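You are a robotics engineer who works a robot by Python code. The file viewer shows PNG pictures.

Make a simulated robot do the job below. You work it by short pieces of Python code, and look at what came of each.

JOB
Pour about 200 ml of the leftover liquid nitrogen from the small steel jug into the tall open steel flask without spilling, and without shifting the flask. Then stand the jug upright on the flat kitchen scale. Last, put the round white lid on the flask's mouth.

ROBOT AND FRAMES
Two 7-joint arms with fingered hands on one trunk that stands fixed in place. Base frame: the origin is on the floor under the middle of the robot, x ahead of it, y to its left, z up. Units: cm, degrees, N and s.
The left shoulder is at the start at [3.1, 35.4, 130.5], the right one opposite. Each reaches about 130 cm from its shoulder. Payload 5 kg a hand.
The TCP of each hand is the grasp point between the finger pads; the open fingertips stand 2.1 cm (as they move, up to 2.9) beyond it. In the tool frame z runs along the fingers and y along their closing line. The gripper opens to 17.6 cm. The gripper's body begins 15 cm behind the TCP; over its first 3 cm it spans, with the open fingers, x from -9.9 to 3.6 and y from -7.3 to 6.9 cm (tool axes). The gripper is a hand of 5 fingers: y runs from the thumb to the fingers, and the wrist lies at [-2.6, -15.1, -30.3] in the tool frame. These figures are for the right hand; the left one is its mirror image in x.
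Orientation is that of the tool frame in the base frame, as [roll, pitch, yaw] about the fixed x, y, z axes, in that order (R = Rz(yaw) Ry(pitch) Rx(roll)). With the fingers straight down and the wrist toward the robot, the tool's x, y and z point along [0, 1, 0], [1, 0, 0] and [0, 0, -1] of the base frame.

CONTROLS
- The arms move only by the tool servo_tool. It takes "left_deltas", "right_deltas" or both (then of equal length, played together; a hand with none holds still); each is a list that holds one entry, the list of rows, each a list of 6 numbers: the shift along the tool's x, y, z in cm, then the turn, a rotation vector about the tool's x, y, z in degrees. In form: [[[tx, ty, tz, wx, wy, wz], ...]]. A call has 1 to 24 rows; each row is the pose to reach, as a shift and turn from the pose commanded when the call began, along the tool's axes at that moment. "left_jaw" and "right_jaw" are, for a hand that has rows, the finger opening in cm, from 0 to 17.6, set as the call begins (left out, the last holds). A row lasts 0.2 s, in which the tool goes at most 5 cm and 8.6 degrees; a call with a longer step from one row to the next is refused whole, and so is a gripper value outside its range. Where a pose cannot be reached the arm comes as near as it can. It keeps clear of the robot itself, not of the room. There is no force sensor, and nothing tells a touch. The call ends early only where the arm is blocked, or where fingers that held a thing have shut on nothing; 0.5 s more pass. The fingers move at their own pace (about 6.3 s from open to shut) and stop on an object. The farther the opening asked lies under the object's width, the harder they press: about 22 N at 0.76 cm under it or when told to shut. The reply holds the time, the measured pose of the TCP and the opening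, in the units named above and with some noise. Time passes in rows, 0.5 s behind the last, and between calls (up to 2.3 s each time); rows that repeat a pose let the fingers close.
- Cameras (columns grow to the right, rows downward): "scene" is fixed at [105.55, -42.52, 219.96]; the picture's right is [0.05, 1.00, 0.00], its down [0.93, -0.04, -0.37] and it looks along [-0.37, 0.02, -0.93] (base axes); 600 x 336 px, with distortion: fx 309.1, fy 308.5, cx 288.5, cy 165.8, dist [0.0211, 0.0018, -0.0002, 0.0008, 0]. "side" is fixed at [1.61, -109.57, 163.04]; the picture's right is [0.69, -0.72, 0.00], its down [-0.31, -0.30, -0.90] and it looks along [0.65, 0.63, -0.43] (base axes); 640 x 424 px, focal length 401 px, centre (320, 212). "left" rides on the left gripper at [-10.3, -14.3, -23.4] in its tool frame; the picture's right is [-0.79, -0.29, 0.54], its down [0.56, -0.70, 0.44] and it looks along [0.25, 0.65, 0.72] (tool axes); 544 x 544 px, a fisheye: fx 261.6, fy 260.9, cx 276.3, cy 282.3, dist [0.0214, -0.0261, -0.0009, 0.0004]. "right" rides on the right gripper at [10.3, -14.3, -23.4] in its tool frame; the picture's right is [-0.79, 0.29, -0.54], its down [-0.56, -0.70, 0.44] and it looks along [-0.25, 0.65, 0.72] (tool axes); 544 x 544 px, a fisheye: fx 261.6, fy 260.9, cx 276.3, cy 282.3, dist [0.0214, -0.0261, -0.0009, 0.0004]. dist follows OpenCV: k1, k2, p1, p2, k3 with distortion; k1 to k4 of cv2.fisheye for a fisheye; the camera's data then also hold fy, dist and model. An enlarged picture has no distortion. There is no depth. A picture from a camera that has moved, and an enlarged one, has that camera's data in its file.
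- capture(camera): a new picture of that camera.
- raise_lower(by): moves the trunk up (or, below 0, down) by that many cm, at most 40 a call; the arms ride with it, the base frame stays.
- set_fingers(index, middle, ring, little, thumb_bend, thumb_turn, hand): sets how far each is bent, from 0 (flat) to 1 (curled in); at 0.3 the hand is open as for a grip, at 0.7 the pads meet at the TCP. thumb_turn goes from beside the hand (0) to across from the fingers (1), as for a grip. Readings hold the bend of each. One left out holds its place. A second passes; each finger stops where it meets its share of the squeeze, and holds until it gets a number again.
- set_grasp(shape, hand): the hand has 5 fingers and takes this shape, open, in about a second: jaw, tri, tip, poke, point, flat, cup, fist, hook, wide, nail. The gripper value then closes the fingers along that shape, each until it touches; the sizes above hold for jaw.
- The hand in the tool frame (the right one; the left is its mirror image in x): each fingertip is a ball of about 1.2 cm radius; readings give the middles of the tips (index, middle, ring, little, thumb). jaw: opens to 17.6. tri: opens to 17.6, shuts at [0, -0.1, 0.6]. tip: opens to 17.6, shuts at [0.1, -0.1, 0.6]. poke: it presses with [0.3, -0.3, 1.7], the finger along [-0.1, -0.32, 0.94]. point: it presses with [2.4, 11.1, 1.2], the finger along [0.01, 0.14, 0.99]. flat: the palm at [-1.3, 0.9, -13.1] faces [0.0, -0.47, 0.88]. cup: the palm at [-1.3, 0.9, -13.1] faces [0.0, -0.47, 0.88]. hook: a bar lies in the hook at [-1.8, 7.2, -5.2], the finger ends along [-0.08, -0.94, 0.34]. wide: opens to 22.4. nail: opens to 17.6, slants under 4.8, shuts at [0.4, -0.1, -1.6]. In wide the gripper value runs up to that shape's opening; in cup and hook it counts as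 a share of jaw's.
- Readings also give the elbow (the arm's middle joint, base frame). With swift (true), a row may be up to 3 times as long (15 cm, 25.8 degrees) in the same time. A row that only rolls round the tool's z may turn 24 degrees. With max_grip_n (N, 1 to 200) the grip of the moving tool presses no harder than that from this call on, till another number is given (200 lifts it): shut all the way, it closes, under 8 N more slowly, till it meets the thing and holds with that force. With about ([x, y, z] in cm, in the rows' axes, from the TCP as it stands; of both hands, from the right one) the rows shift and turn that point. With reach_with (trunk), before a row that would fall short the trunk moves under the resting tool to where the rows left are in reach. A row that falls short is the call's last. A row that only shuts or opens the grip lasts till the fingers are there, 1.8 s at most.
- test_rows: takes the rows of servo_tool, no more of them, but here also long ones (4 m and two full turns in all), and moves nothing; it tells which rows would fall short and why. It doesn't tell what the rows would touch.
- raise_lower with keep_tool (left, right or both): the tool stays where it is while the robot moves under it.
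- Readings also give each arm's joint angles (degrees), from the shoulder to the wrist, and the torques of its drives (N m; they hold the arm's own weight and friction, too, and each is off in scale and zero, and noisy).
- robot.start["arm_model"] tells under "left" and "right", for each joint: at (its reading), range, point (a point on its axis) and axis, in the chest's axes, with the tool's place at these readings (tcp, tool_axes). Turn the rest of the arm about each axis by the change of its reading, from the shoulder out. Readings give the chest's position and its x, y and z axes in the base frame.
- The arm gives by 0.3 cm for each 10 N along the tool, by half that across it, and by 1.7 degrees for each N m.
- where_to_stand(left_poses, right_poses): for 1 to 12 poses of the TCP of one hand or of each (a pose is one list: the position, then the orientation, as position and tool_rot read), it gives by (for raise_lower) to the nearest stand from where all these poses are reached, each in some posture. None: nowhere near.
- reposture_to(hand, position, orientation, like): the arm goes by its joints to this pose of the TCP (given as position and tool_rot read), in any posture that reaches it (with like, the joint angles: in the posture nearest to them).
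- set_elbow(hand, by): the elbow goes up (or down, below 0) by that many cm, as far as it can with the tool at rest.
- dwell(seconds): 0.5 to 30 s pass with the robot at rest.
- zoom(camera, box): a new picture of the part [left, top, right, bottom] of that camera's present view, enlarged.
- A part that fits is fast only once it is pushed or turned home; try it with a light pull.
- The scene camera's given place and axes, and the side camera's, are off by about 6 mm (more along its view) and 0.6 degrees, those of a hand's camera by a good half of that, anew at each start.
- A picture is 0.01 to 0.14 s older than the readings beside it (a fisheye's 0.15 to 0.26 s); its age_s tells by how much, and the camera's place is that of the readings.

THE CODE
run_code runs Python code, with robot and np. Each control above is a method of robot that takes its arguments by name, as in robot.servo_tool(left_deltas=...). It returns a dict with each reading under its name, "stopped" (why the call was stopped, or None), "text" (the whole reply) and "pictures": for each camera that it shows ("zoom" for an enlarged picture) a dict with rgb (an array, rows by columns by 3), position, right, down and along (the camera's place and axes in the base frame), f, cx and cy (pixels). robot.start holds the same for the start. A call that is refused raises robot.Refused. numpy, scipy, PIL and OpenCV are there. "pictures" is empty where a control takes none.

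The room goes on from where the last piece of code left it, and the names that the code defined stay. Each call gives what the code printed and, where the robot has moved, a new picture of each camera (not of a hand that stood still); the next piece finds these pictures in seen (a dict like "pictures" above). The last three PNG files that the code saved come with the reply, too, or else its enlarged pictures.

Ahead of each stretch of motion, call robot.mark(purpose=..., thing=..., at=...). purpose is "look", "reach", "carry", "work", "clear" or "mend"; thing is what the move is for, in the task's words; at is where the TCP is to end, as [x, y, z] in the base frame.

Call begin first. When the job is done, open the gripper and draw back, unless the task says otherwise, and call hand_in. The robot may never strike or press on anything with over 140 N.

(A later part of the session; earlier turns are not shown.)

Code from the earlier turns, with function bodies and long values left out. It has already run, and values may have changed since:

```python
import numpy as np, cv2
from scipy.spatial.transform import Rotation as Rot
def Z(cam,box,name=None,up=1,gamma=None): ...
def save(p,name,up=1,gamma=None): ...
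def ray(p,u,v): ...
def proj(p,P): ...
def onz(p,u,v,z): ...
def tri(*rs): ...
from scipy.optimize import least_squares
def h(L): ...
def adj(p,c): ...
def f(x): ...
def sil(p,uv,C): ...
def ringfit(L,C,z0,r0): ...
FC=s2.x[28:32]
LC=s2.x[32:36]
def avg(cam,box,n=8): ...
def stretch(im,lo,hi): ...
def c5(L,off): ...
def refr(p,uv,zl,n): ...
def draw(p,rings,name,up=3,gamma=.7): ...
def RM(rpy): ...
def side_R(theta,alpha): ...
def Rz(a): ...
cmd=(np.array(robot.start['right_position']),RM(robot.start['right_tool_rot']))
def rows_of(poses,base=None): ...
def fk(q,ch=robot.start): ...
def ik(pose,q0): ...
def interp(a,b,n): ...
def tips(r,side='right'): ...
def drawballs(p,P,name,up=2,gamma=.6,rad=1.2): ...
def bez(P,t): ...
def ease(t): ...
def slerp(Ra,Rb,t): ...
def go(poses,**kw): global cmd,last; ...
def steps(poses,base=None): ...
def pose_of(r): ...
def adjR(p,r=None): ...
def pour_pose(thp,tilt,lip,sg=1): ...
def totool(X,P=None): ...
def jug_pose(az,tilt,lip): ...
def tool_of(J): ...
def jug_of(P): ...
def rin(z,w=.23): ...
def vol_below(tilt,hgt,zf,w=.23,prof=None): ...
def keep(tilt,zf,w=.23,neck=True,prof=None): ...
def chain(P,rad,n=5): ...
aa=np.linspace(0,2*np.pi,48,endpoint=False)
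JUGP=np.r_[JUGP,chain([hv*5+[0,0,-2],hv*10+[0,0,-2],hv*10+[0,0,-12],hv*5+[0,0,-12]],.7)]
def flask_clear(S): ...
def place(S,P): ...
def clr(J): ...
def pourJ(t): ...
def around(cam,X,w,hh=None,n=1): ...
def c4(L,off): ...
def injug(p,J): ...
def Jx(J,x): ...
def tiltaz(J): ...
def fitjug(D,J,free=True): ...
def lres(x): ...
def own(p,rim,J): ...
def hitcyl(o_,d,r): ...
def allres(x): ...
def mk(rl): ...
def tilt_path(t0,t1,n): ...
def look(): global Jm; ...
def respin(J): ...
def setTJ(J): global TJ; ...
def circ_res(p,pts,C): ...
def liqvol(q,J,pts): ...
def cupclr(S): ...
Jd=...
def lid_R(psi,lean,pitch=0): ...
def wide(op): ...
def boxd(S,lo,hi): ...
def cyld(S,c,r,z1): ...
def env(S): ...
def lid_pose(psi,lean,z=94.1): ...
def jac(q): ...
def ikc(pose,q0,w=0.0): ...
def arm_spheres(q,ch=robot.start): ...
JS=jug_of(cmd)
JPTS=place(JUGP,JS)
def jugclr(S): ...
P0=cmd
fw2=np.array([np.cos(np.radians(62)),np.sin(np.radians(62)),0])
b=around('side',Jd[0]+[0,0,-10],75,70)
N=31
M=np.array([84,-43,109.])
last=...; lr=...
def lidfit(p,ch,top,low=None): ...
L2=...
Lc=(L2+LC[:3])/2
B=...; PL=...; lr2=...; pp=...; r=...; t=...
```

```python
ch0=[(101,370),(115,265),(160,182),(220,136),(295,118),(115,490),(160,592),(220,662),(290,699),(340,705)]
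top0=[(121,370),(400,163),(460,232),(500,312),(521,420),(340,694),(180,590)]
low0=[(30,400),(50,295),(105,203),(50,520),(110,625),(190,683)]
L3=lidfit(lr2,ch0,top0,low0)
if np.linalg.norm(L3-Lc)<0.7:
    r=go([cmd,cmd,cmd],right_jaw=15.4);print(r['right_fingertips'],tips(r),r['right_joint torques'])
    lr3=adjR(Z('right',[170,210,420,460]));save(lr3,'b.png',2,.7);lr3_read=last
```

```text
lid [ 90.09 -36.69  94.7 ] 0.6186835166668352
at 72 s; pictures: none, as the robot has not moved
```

```python
a=around('scene',L3,40,32);draw(a,[(np.r_[L3,8.4],(255,0,0)),(np.r_[Lc,8.4],(0,0,255))],'a.png',2,.8)
lr2b=adjR(Z('right',[170,210,420,460]));draw(lr2b,[(np.r_[L3,8.27],(255,0,0))],'b.png',2,.7)
s_now=robot.capture(camera='scene')['pictures']['scene']
d=np.abs(s_now['rgb'].astype(int)-robot.start['pictures']['scene']['rgb']).max(2)
save(np.r_[s_now['rgb'],np.repeat(np.clip(d*3,0,255).astype(np.uint8)[...,None],3,2)],'c.png',2)
```

```text
at 72 s; pictures: a.png, b.png, c.png
```

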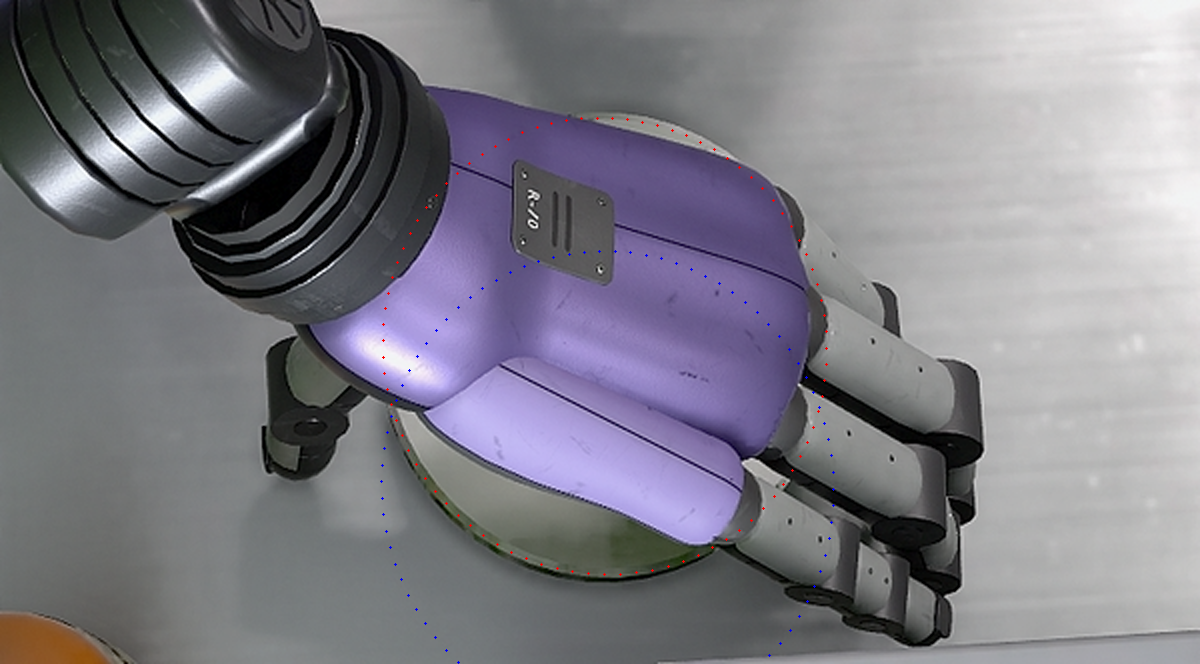

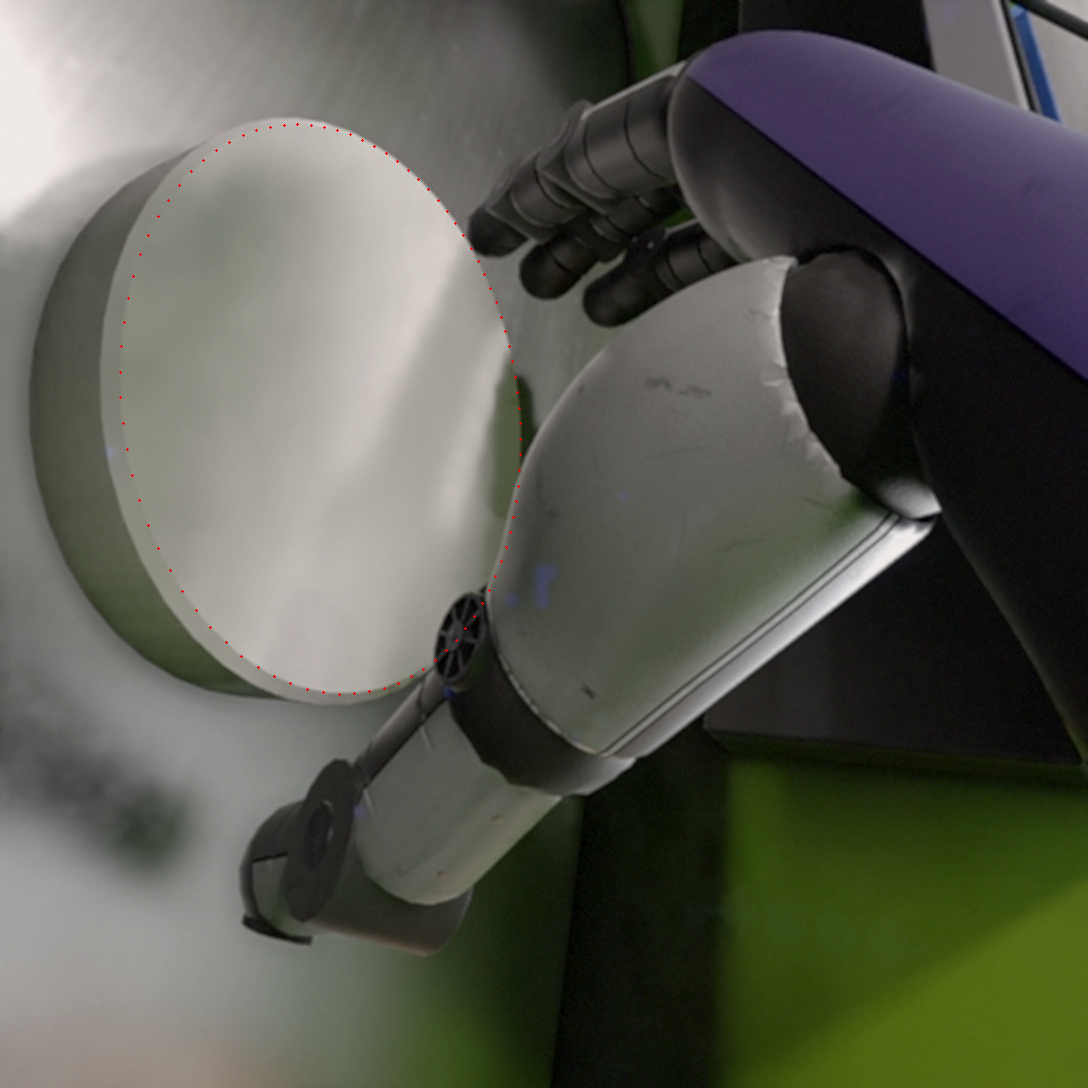

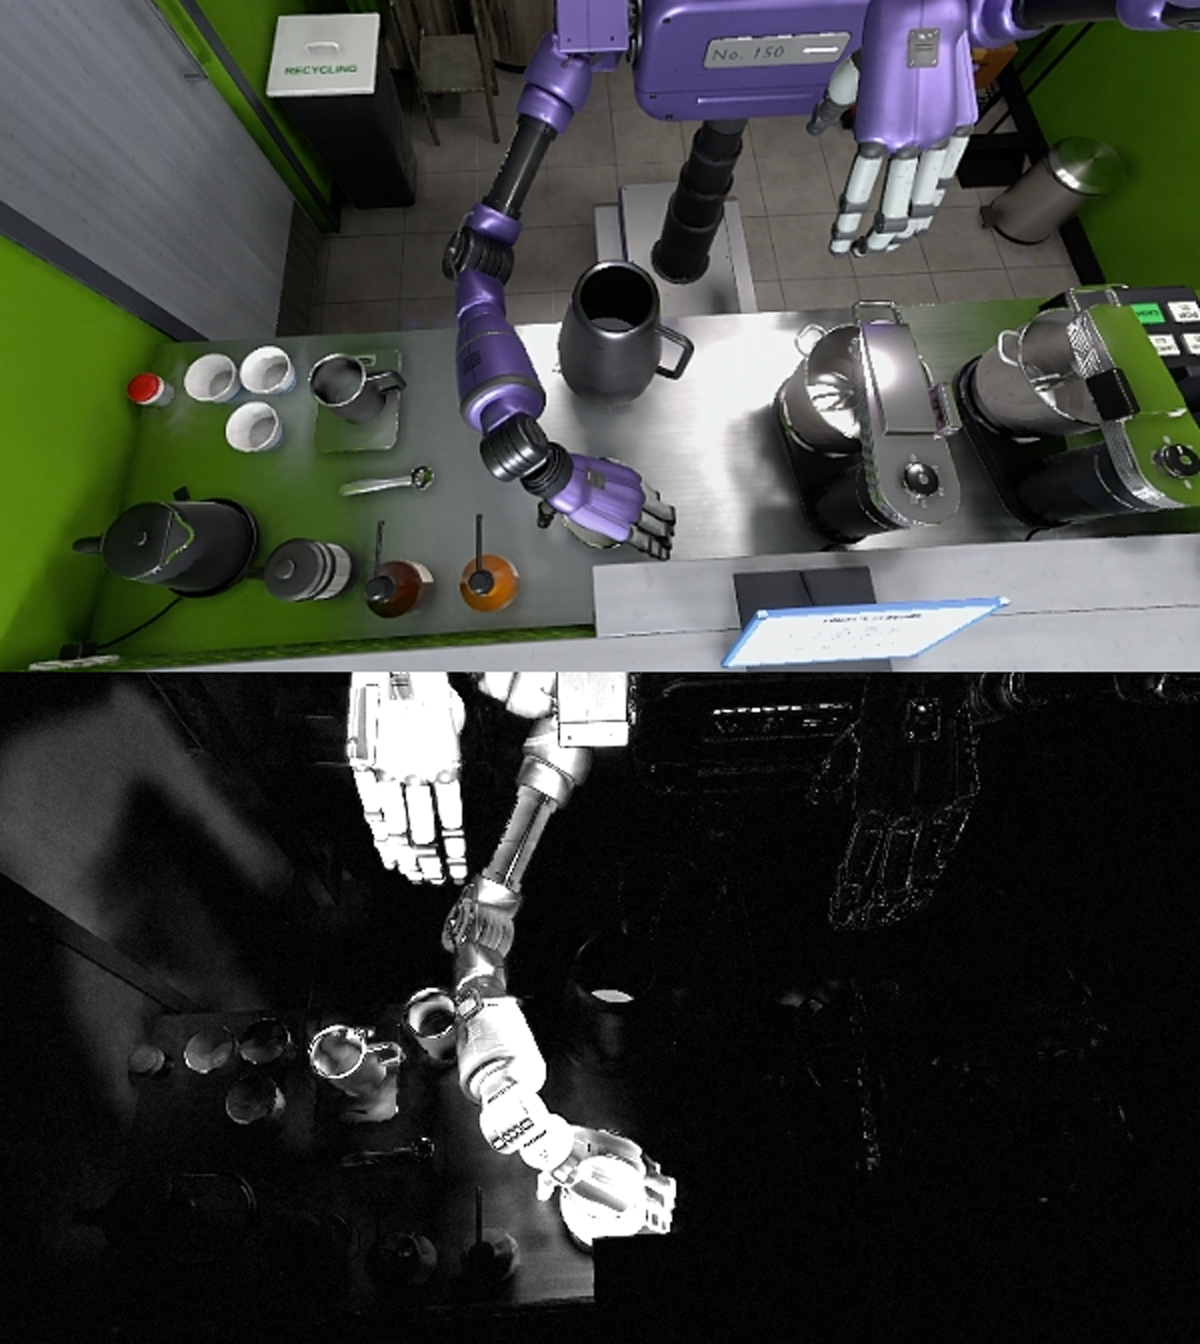

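```python
Pm=pose_of(last);m=Pm[0]+Pm[1].apply([-0.4,0,0.55])
dl=np.r_[L3[:2]-m[:2],0];print(dl)
PL2=(cmd[0]+dl,cmd[1]);print(env(place(wide(19.8),PL2)))
robot.mark(purpose='mend',thing='round white lid',at=list(map(float,PL2[0])))
r=go([(cmd[0]+dl*ease(t),cmd[1]) for t in np.linspace(0,1,6)[1:]]);print(tips(r))
print('arm-flask',flask_clear(arm_spheres(np.array(r['right_joint angles']),r)))
lr4=adjR(Z('right',[170,210,420,460]));draw(lr4,[(np.r_[L3,8.27],(255,0,0))],'b.png',2,.7)
```

```text
[-5.04  0.38  0.  ]
{'shelf': np.float64(6.8), 'bottle': np.float64(7.2), 'flask': np.float64(7.6)}
t 73.8 stopped None pos [89.36, -36.51, 94.13] err [-0.38 -0.09  0.07] [-0.1  -0.09 -0.14] open 19.71 q [51.8, 34.2, -26.0, 83.5, 73.2, -82.8, -68.0] elbow [37.21, -62.1, 105.4]
[[ 89.32 -25.3   93.9 ]
 [ 92.15 -25.6   94.88]
 [ 94.62 -25.62  96.48]
 [ 95.8  -26.14 100.53]
 [ 88.26 -47.84  94.36]]
arm-flask 6.870924233690072
at 74 s; pictures: scene, right, side, b.png
```

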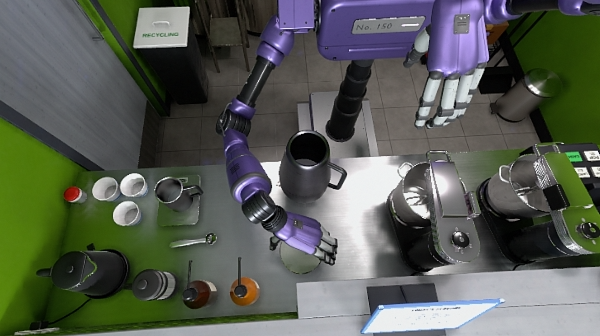

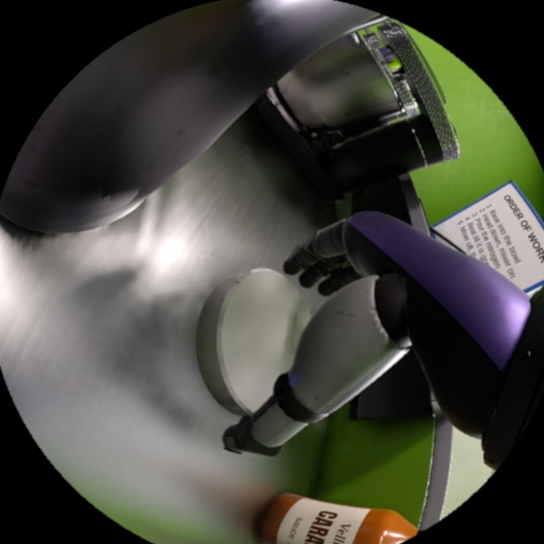

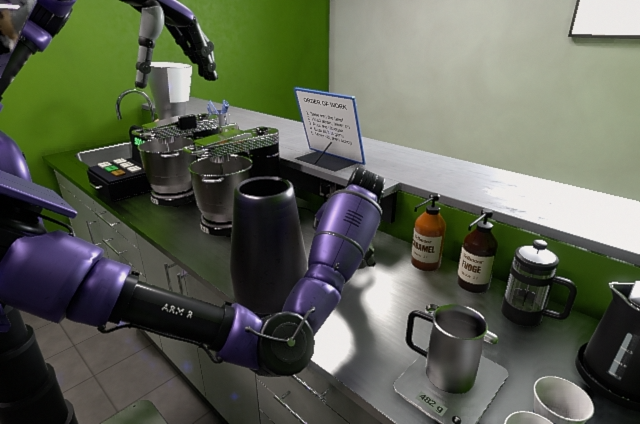

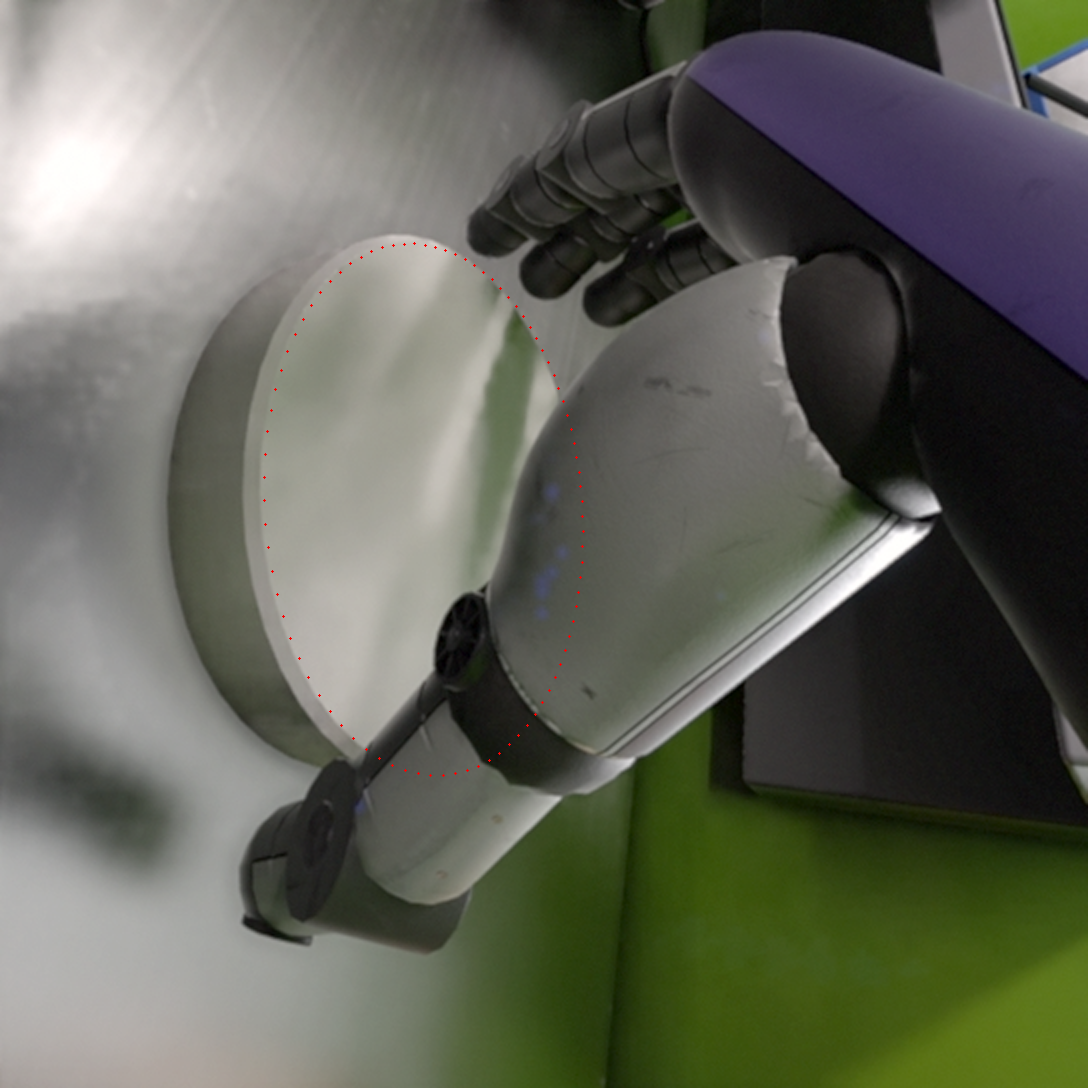

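```python
PL3=(cmd[0]+[0,0,-0.22],cmd[1])
robot.mark(purpose='reach',thing='round white lid',at=list(map(float,PL3[0])))
r=go([PL3]*7,right_jaw=15.4);print(r['right_fingertips'],tips(r),r['right_joint torques'])
lr5=adjR(Z('right',[170,210,420,460]));lr5_read=last;save(lr5,'b.png',2,.7)
a=around('scene',L3,40,32);draw(a,[(np.r_[L3,8.4],(255,0,0))],'a.png',2,.8)
```

```text
t 75.2 stopped None pos [89.39, -36.5, 94.1] err [-0.35 -0.08  0.26] [-0.18  0.12 -0.17] open 16.51 q [51.9, 34.1, -26.1, 83.2, 73.3, -82.9, -68.1] elbow [37.4, -62.25, 105.98]
[[1.0, 9.54, 0.73], [-1.89, 9.51, 0.75], [-4.75, 9.14, 0.01], [-7.4, 8.53, -2.62], [-0.05, -9.33, 0.6]] [[ 89.58 -26.94  93.03]
 [ 92.27 -27.21  94.04]
 [ 94.64 -27.79  95.76]
 [ 96.11 -28.53  99.16]
 [ 88.81 -45.82  93.59]] [71.24, 13.88, 24.35, 16.38, 3.59, 3.81, 0.44]
at 75 s; pictures: scene, right, side, b.png, a.png
```

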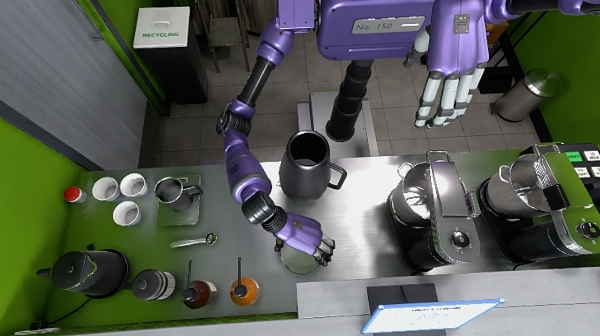

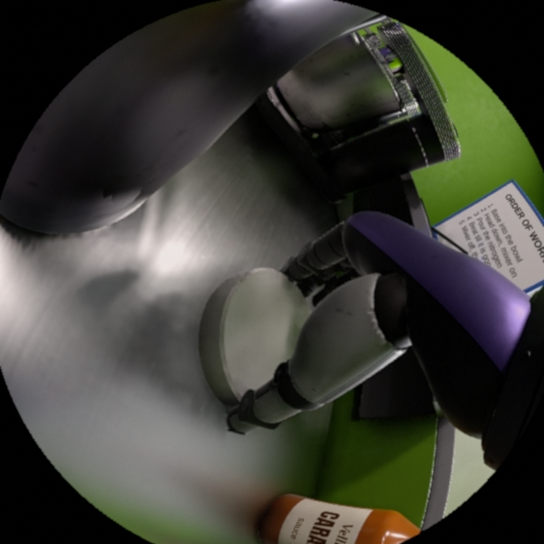

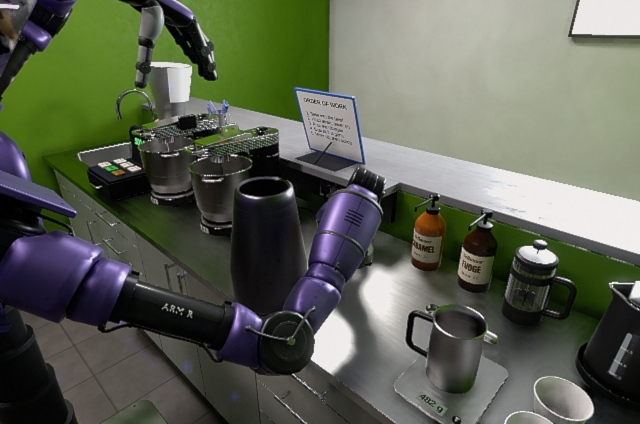

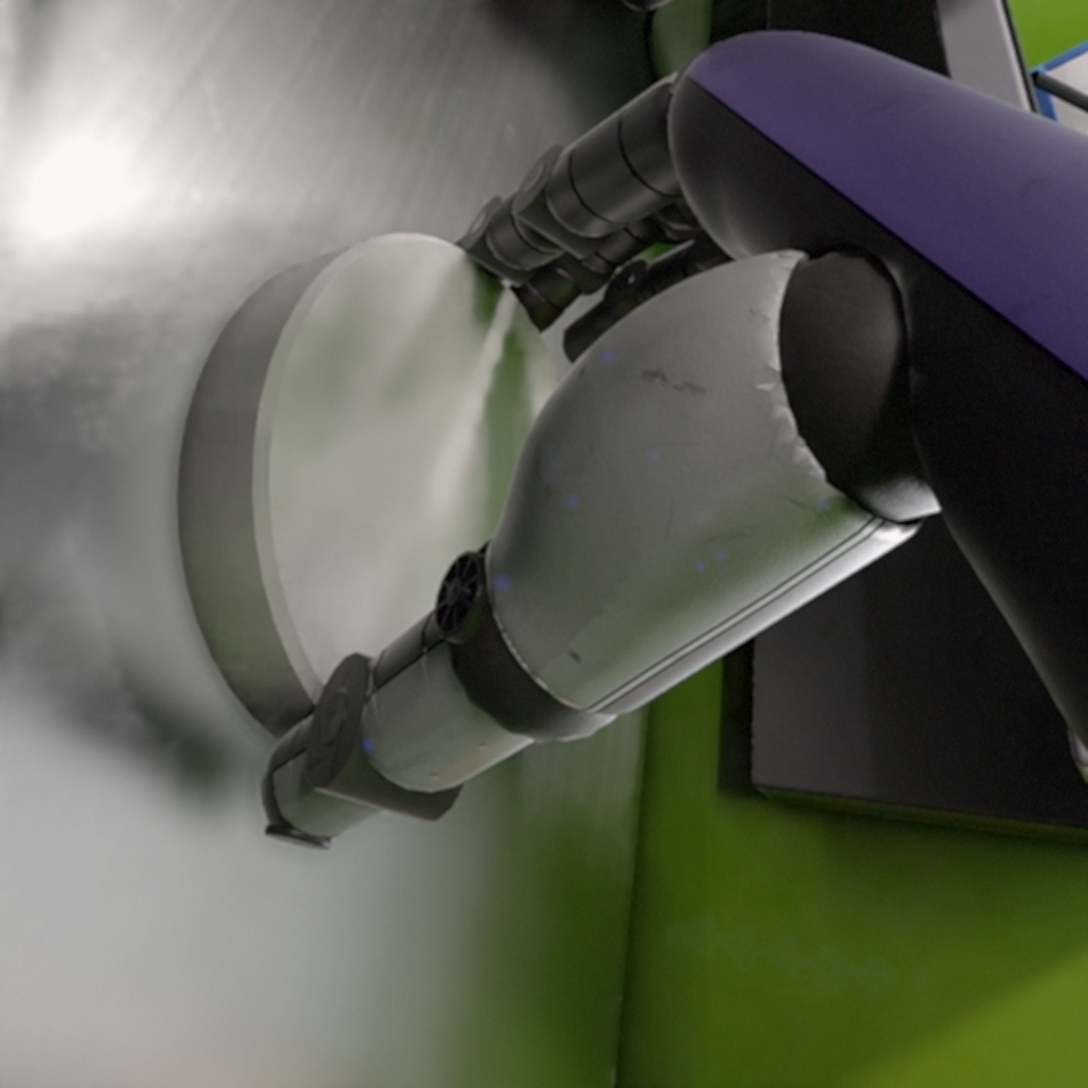

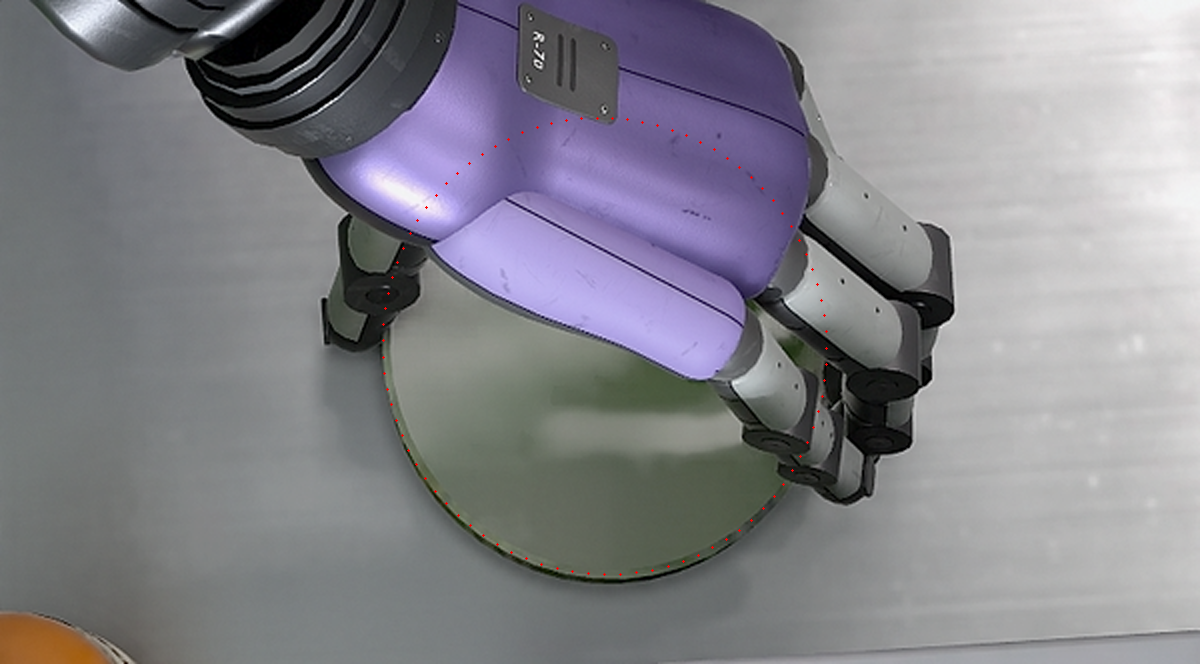

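```python
def lidfit5(p,ch,top,low,L):
    def f(x):
        q=injug(p,Jx(L,x));return np.concatenate([circ_res(q,h(ch),np.array([0,0,-.28,8.56])),circ_res(q,h(top),np.array([0,0,0,8.27])),circ_res(q,h(low),np.array([0,0,-3.5,8.54]))])
    s=least_squares(f,np.zeros(5));K=Jx(L,s.x);print('lid',K[0],tiltaz(K),np.sqrt(np.mean(s.fun**2)).round(2));return K
K5=lidfit5(lr5,[(251,480),(261,385),(290,310),(335,257),(400,233),(260,580),(285,655),(310,698)],[(268,480),(460,248),(515,296),(555,360),(300,645)],[(177,500),(190,405),(230,322),(275,278),(190,590),(225,680),(265,727)],(L3,Rot.identity()))
robot.mark(purpose='carry',thing="round white lid onto the flask's mouth",at=[59.3,-33.3,127.3])
r=go([(cmd[0]+[0,0,z],cmd[1]) for z in(0.6,2,4.2,6.4,7.8,8.4)]);print(r['right_fingertips'],r['right_joint torques'])
lr6=adjR(Z('right',[170,210,420,460]));save(lr6,'b.png',2,.7)
a=around('left',L3+[0,0,7],45,45);save(a,'a.png',2,.8)
```

```text
lid [ 90.14 -36.57  94.86] (np.float64(1.2), np.float64(-163.4)) 0.55
t 77.0 stopped None pos [89.5, -36.62, 102.21] err [-0.24 -0.2  -0.03] [-0.17  0.22 -0.17] open 16.57 q [57.9, 34.1, -25.7, 83.6, 74.7, -88.2, -64.4] elbow [39.51, -62.4, 109.4]
[[1.05, 9.5, 0.61], [-1.87, 9.41, 0.69], [-4.78, 8.98, 0.0], [-7.43, 8.45, -2.63], [-0.09, -9.32, 0.63]] [74.12, 13.01, 25.33, 16.05, 3.62, 4.62, 0.4]
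at 77 s; pictures: scene, right, side, b.png, a.png
```

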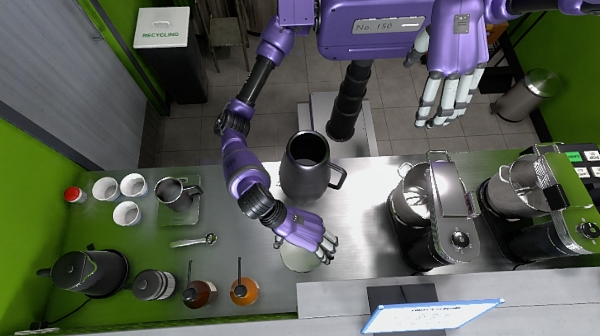

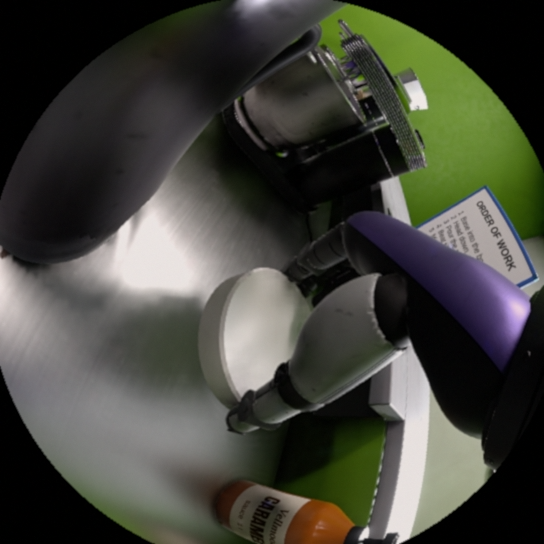

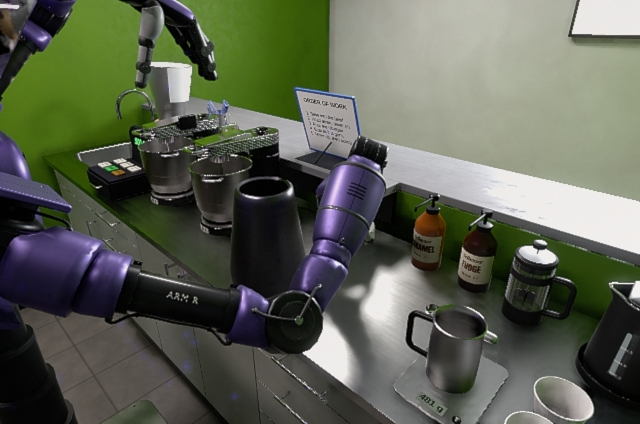

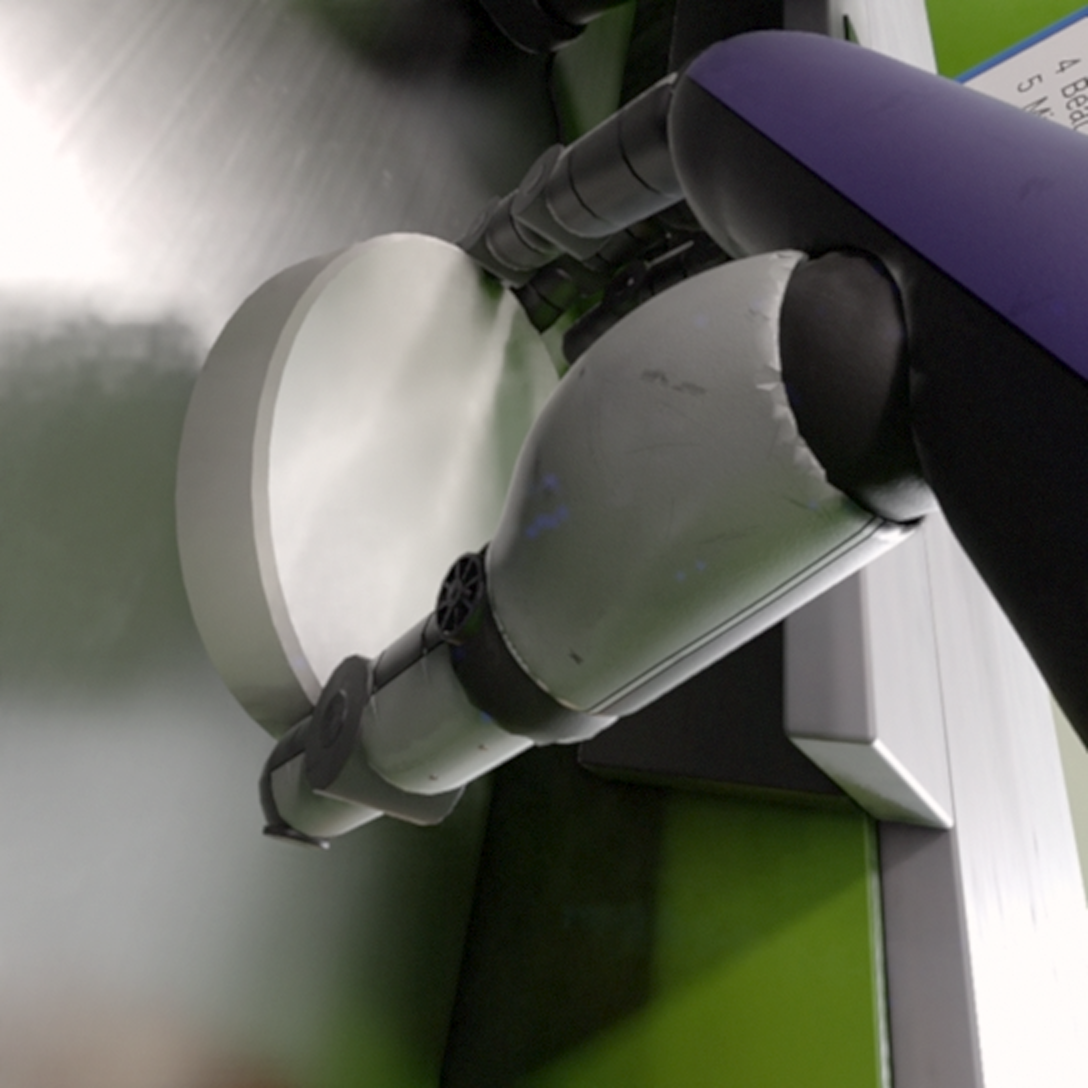

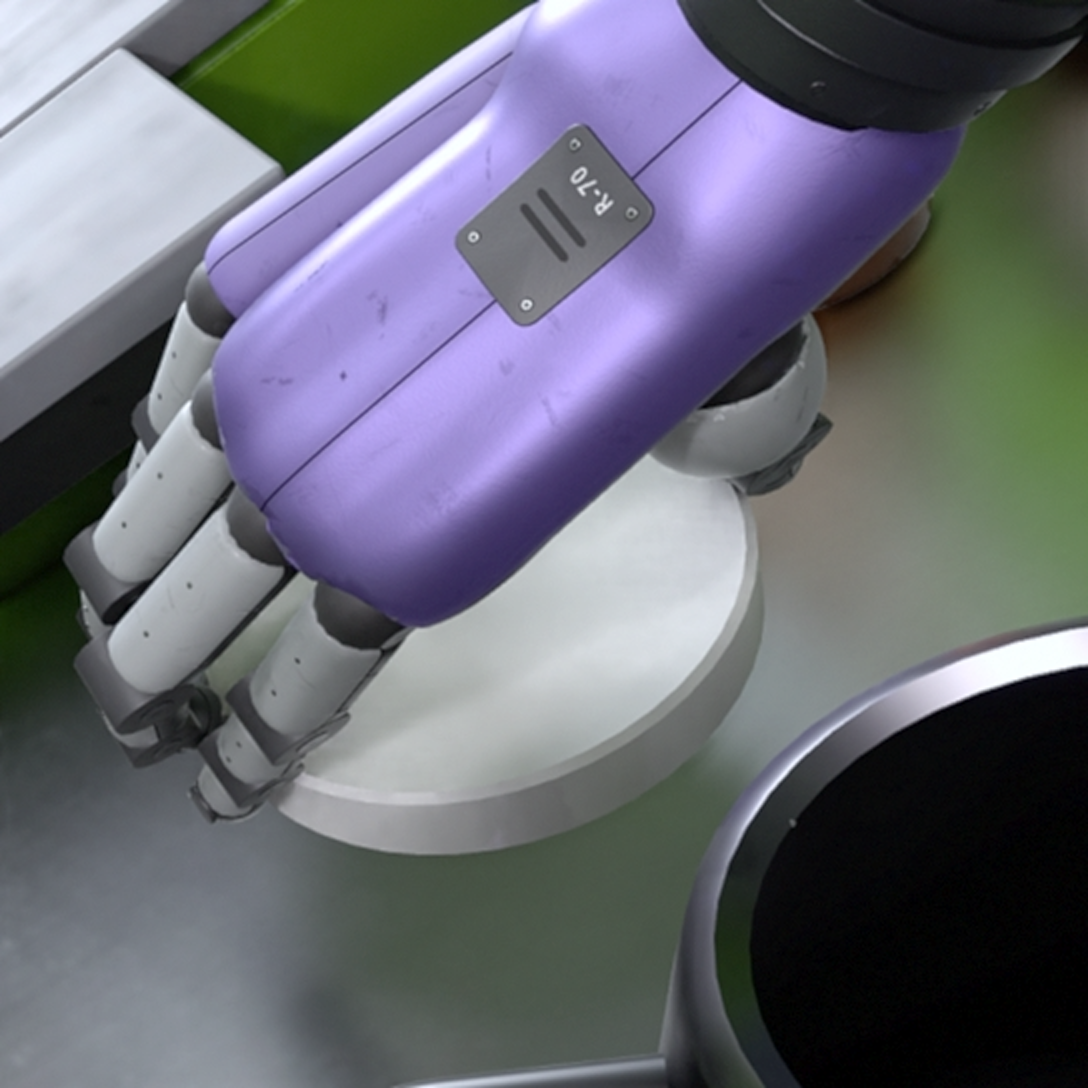

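```python
offL=np.array([0.8,-0.07,0.77])+[-0.3,-0.15,0]
LIDP=np.array([[r_*np.cos(a_),r_*np.sin(a_),z,0] for a_ in aa for r_,z in((8.56,0),(8.56,-3.5),(7,-3.5),(5,-3.5),(3,-3.5))])
E=np.r_[FC[:2],124.6+3.5+2.5]-offL
B=[cmd[0],cmd[0]+[0,0,22],[84,-35,141],E+[3,0,9],E]
pp=[(bez(B,ease(t)),cmd[1]) for t in np.linspace(0,1,23)[1:]]
c1=[round(flask_clear(place(LIDP,(P[0]+offL,Rot.identity()))),1) for P in pp];c2=min(min(env(place(wide(16.5),P)).values()) for P in pp)
q=np.array(last['right_joint angles']);c3=[]
for P in pp[1::3]: q,e=ikc(P,q,0.02);c3.append(round(flask_clear(arm_spheres(q)),1))
print(steps(pp),np.array(c1),c2,np.array(c3),q)
t=robot.test_rows(right_deltas=[rows_of(pp+[(E-[0,0,6],cmd[1])])])['text'];print(t)
if 'every row' in t and min(c1)>2 and c2>2 and min(c3)>4:
    r=go(pp);print(r['right_fingertips'],r['right_joint torques'])
    lr7=adjR(Z('right',[130,190,420,480]));save(lr7,'c.png',2,.7)
    ll7=around('left',np.r_[FC[:2],126],70,70);save(ll7,'b.png',2,.7)
    ls7=around('scene',np.r_[FC[:2],126],50,42);save(ls7,'a.png',2,.7)
```

```text
(np.float64(4.022826974838034), np.float64(0.0)) [11.3 11.2 11.4 11.7 11.8 11.6 11.1 10.2  8.7  7.3  7.   7.5  8.3  8.5
  8.2  7.4  6.4  5.3  4.2  3.3  2.7  2.5] 3.7 [ 8.4 10.1 13.3 15.7 19.  21.5 21.7] [  73.79   48.22  -21.33  118.84  100.52 -101.93  -24.67]
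every row is in reach
right fingertips at the last pose, as now bent (base frame): [[59.3, -23.7, 122.8], [62.0, -24.0, 123.8], [64.4, -24.7, 125.5], [65.9, -25.4, 128.9], [58.6, -42.6, 123.3]]
t 81.8 stopped None pos [59.1, -33.31, 129.9] err [-0.27 -0.19  0.07] [-0.08  0.11 -0.14] open 16.6 q [75.1, 52.4, -24.9, 120.3, 102.2, -97.4, -25.4] elbow [34.35, -74.05, 124.23]
[[1.05, 9.5, 0.61], [-1.87, 9.41, 0.69], [-4.78, 8.98, 0.0], [-7.43, 8.45, -2.63], [-0.04, -9.41, 0.59]] [51.0, 8.15, 23.23, -8.9, -0.34, 5.46, 0.48]
at 82 s; pictures: scene, right, side, c.png, b.png, a.png
```

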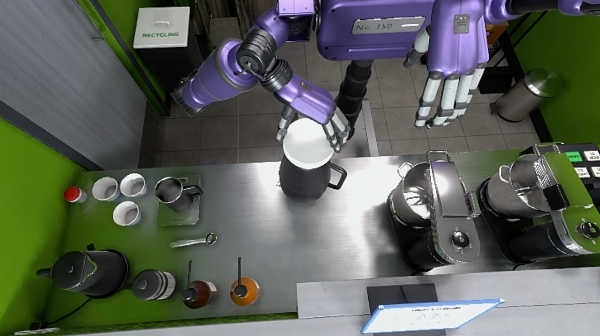

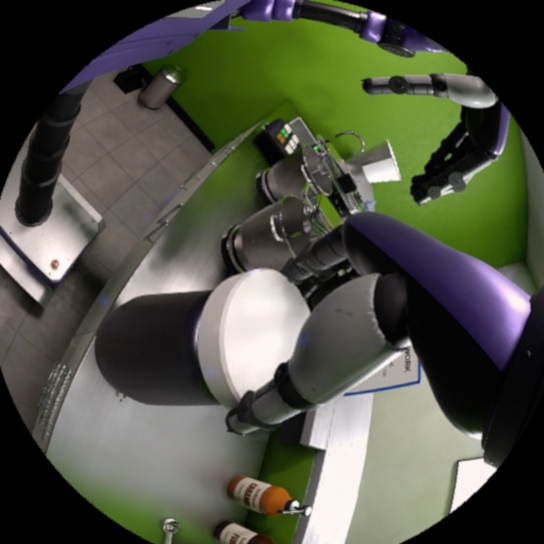

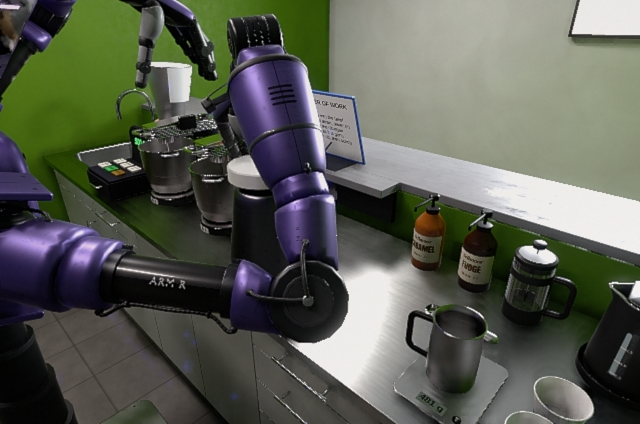

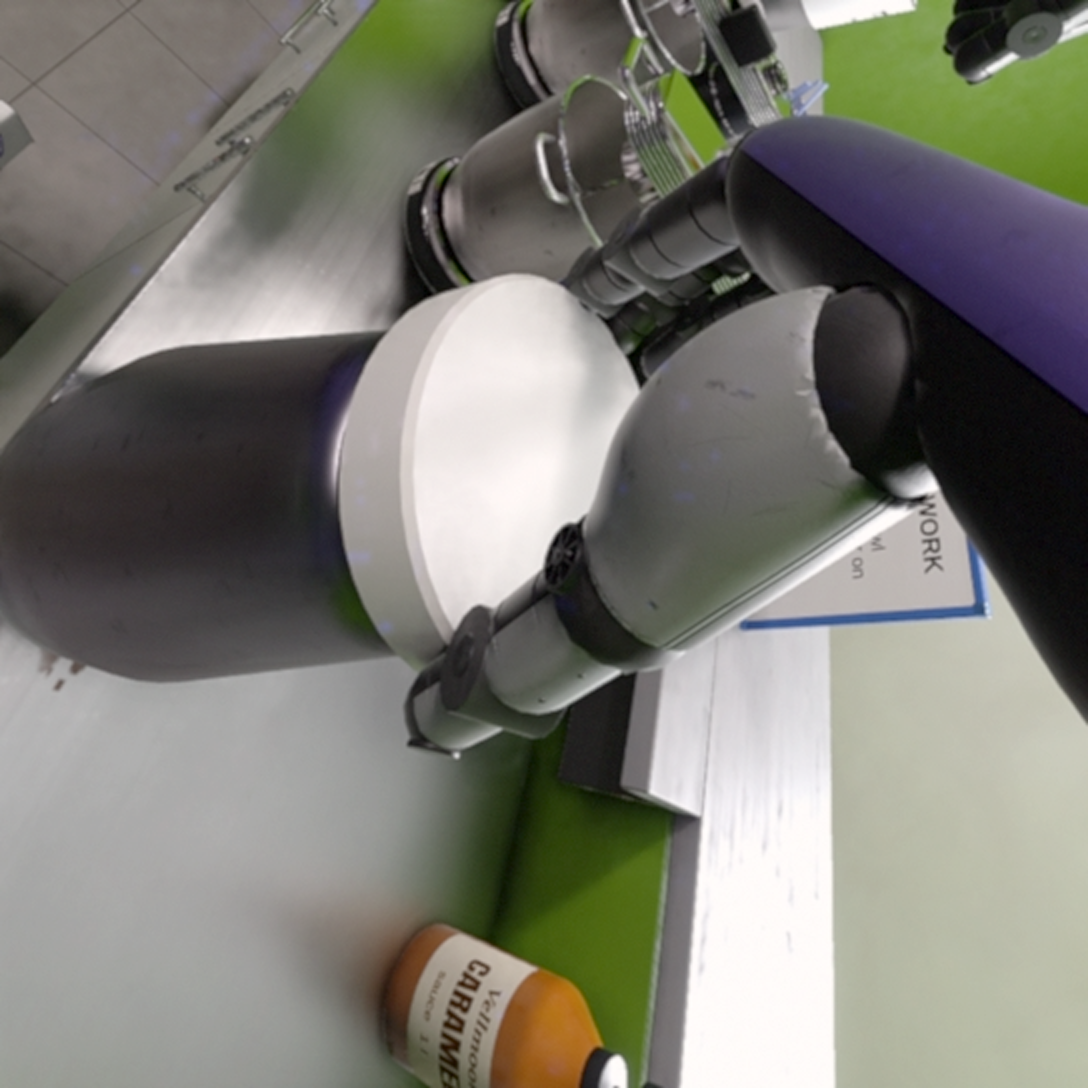

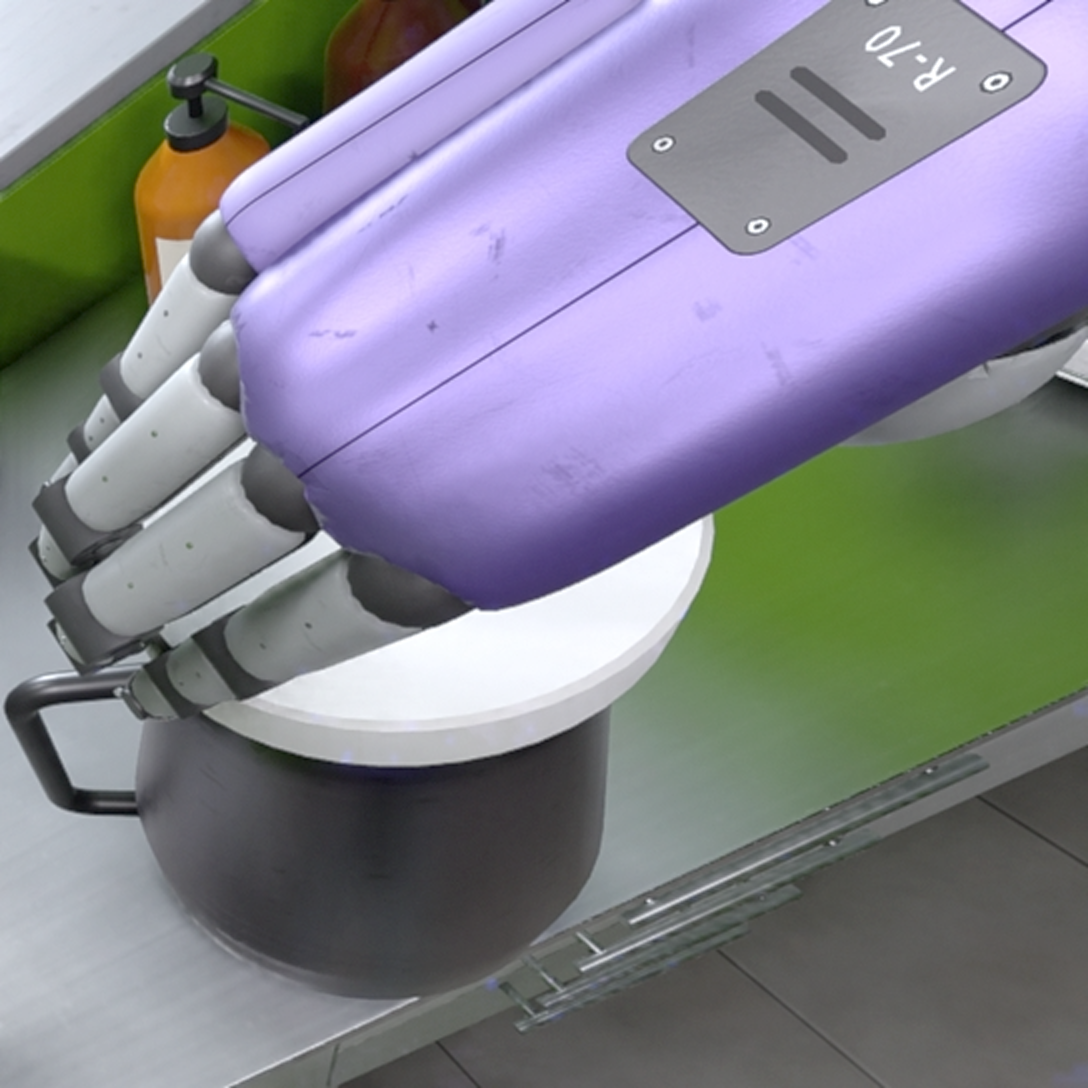

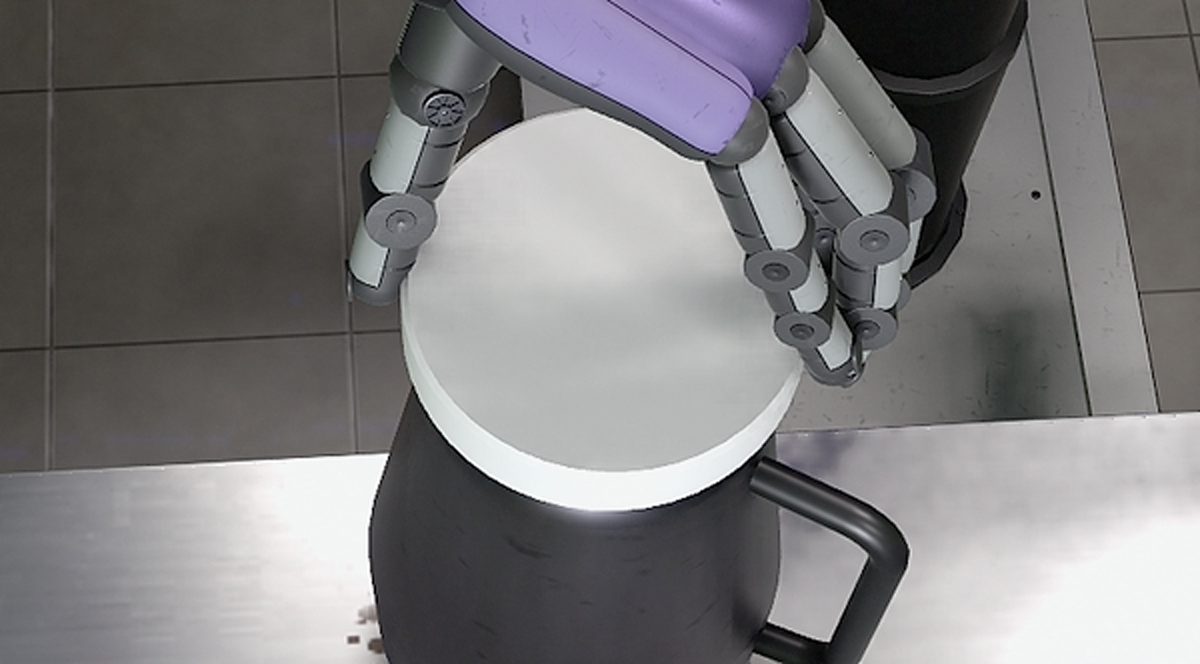

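```python
def lidfitN(views,L):
    def f(x):
        K=Jx(L,x);out=[]
        for i,(p,ch,top,low) in enumerate(views):
            q=injug(adj(p,np.r_[x[5+3*i:8+3*i],0,0,0]),K)
            for pts,C in((ch,[0,0,-.28,8.56]),(top,[0,0,0,8.27]),(low,[0,0,-3.5,8.54])):
                if len(pts): out.append(circ_res(q,h(pts),np.array(C)))
        return np.concatenate(out+[x[5:]/.15])
    s=least_squares(f,np.zeros(5+3*len(views)));K=Jx(L,s.x);print('lid',K[0],tiltaz(K),'offs',s.x[5:],np.sqrt(np.mean(s.fun**2)).round(2));return K
views=[(ls7,[(470,152),(520,122),(580,107),(404,310),(425,378),(480,435),(550,466),(620,472),(700,453),(765,411),(800,360)],[],[(425,410),(475,466),(540,500),(610,511),(690,495),(755,455)]),
(ll7,[(230,705),(310,726),(400,731),(500,714),(600,671),(680,604),(712,545)],[(320,716),(400,719),(500,702),(600,657),(680,582)],[(240,735),(310,758),(400,766),(500,753),(600,711)]),
(lr7,[(400,480),(408,395),(432,335),(470,292),(520,274),(408,555),(430,615)],[(414,480),(565,288),(610,330),(636,380)],[(339,490),(348,410),(378,345),(415,306),(350,570),(378,630)])]
K7=lidfitN(views,(E+offL,Rot.identity()))
for v in views: lidfitN([v],(E+offL,Rot.identity()))
print('flask',FC)
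for p,L in((lr7,[(200,345),(300,338),(370,332),(200,679),(300,668),(380,657)]),(ls7,[(410,395),(385,470),(369,540),(777,445),(779,550)]),(ll7,[(609,720),(605,820),(143,735),(135,790)])):
    print(np.array([sil(p,uv,FC) for uv in h(L)]).T)
lsd=around('side',np.r_[FC[:2],126],50,42);save(lsd,'a.png',2,.6)
```

```text
lid [ 59.81 -33.35 130.76] (np.float64(0.54), np.float64(9.8)) offs [ 0.02  0.1   0.16 -0.16 -0.18 -0.23  0.13  0.08  0.07] 1.4
lid [ 60.33 -33.57 131.91] (np.float64(4.62), np.float64(-132.1)) offs [-0.  0.  0.] 1.03
lid [ 59.9  -33.14 131.01] (np.float64(7.53), np.float64(40.4)) offs [-0. -0. -0.] 0.26
lid [ 59.71 -33.39 130.61] (np.float64(1.23), np.float64(-20.0)) offs [ 0. -0. -0.] 0.33
flask [ 59.87 -33.34 124.14   6.13]
[[ 10.35   8.83   8.02   9.9    8.64   7.74]
 [107.95 116.41 121.53 108.19 116.   121.27]]
[[  8.39   9.71  10.74   8.41  10.01]
 [120.39 112.54 104.14 120.25 109.44]]
[[  8.35   9.96   9.29  10.47]
 [120.59 112.22 114.35 107.42]]
at 82 s; pictures: a.png
```

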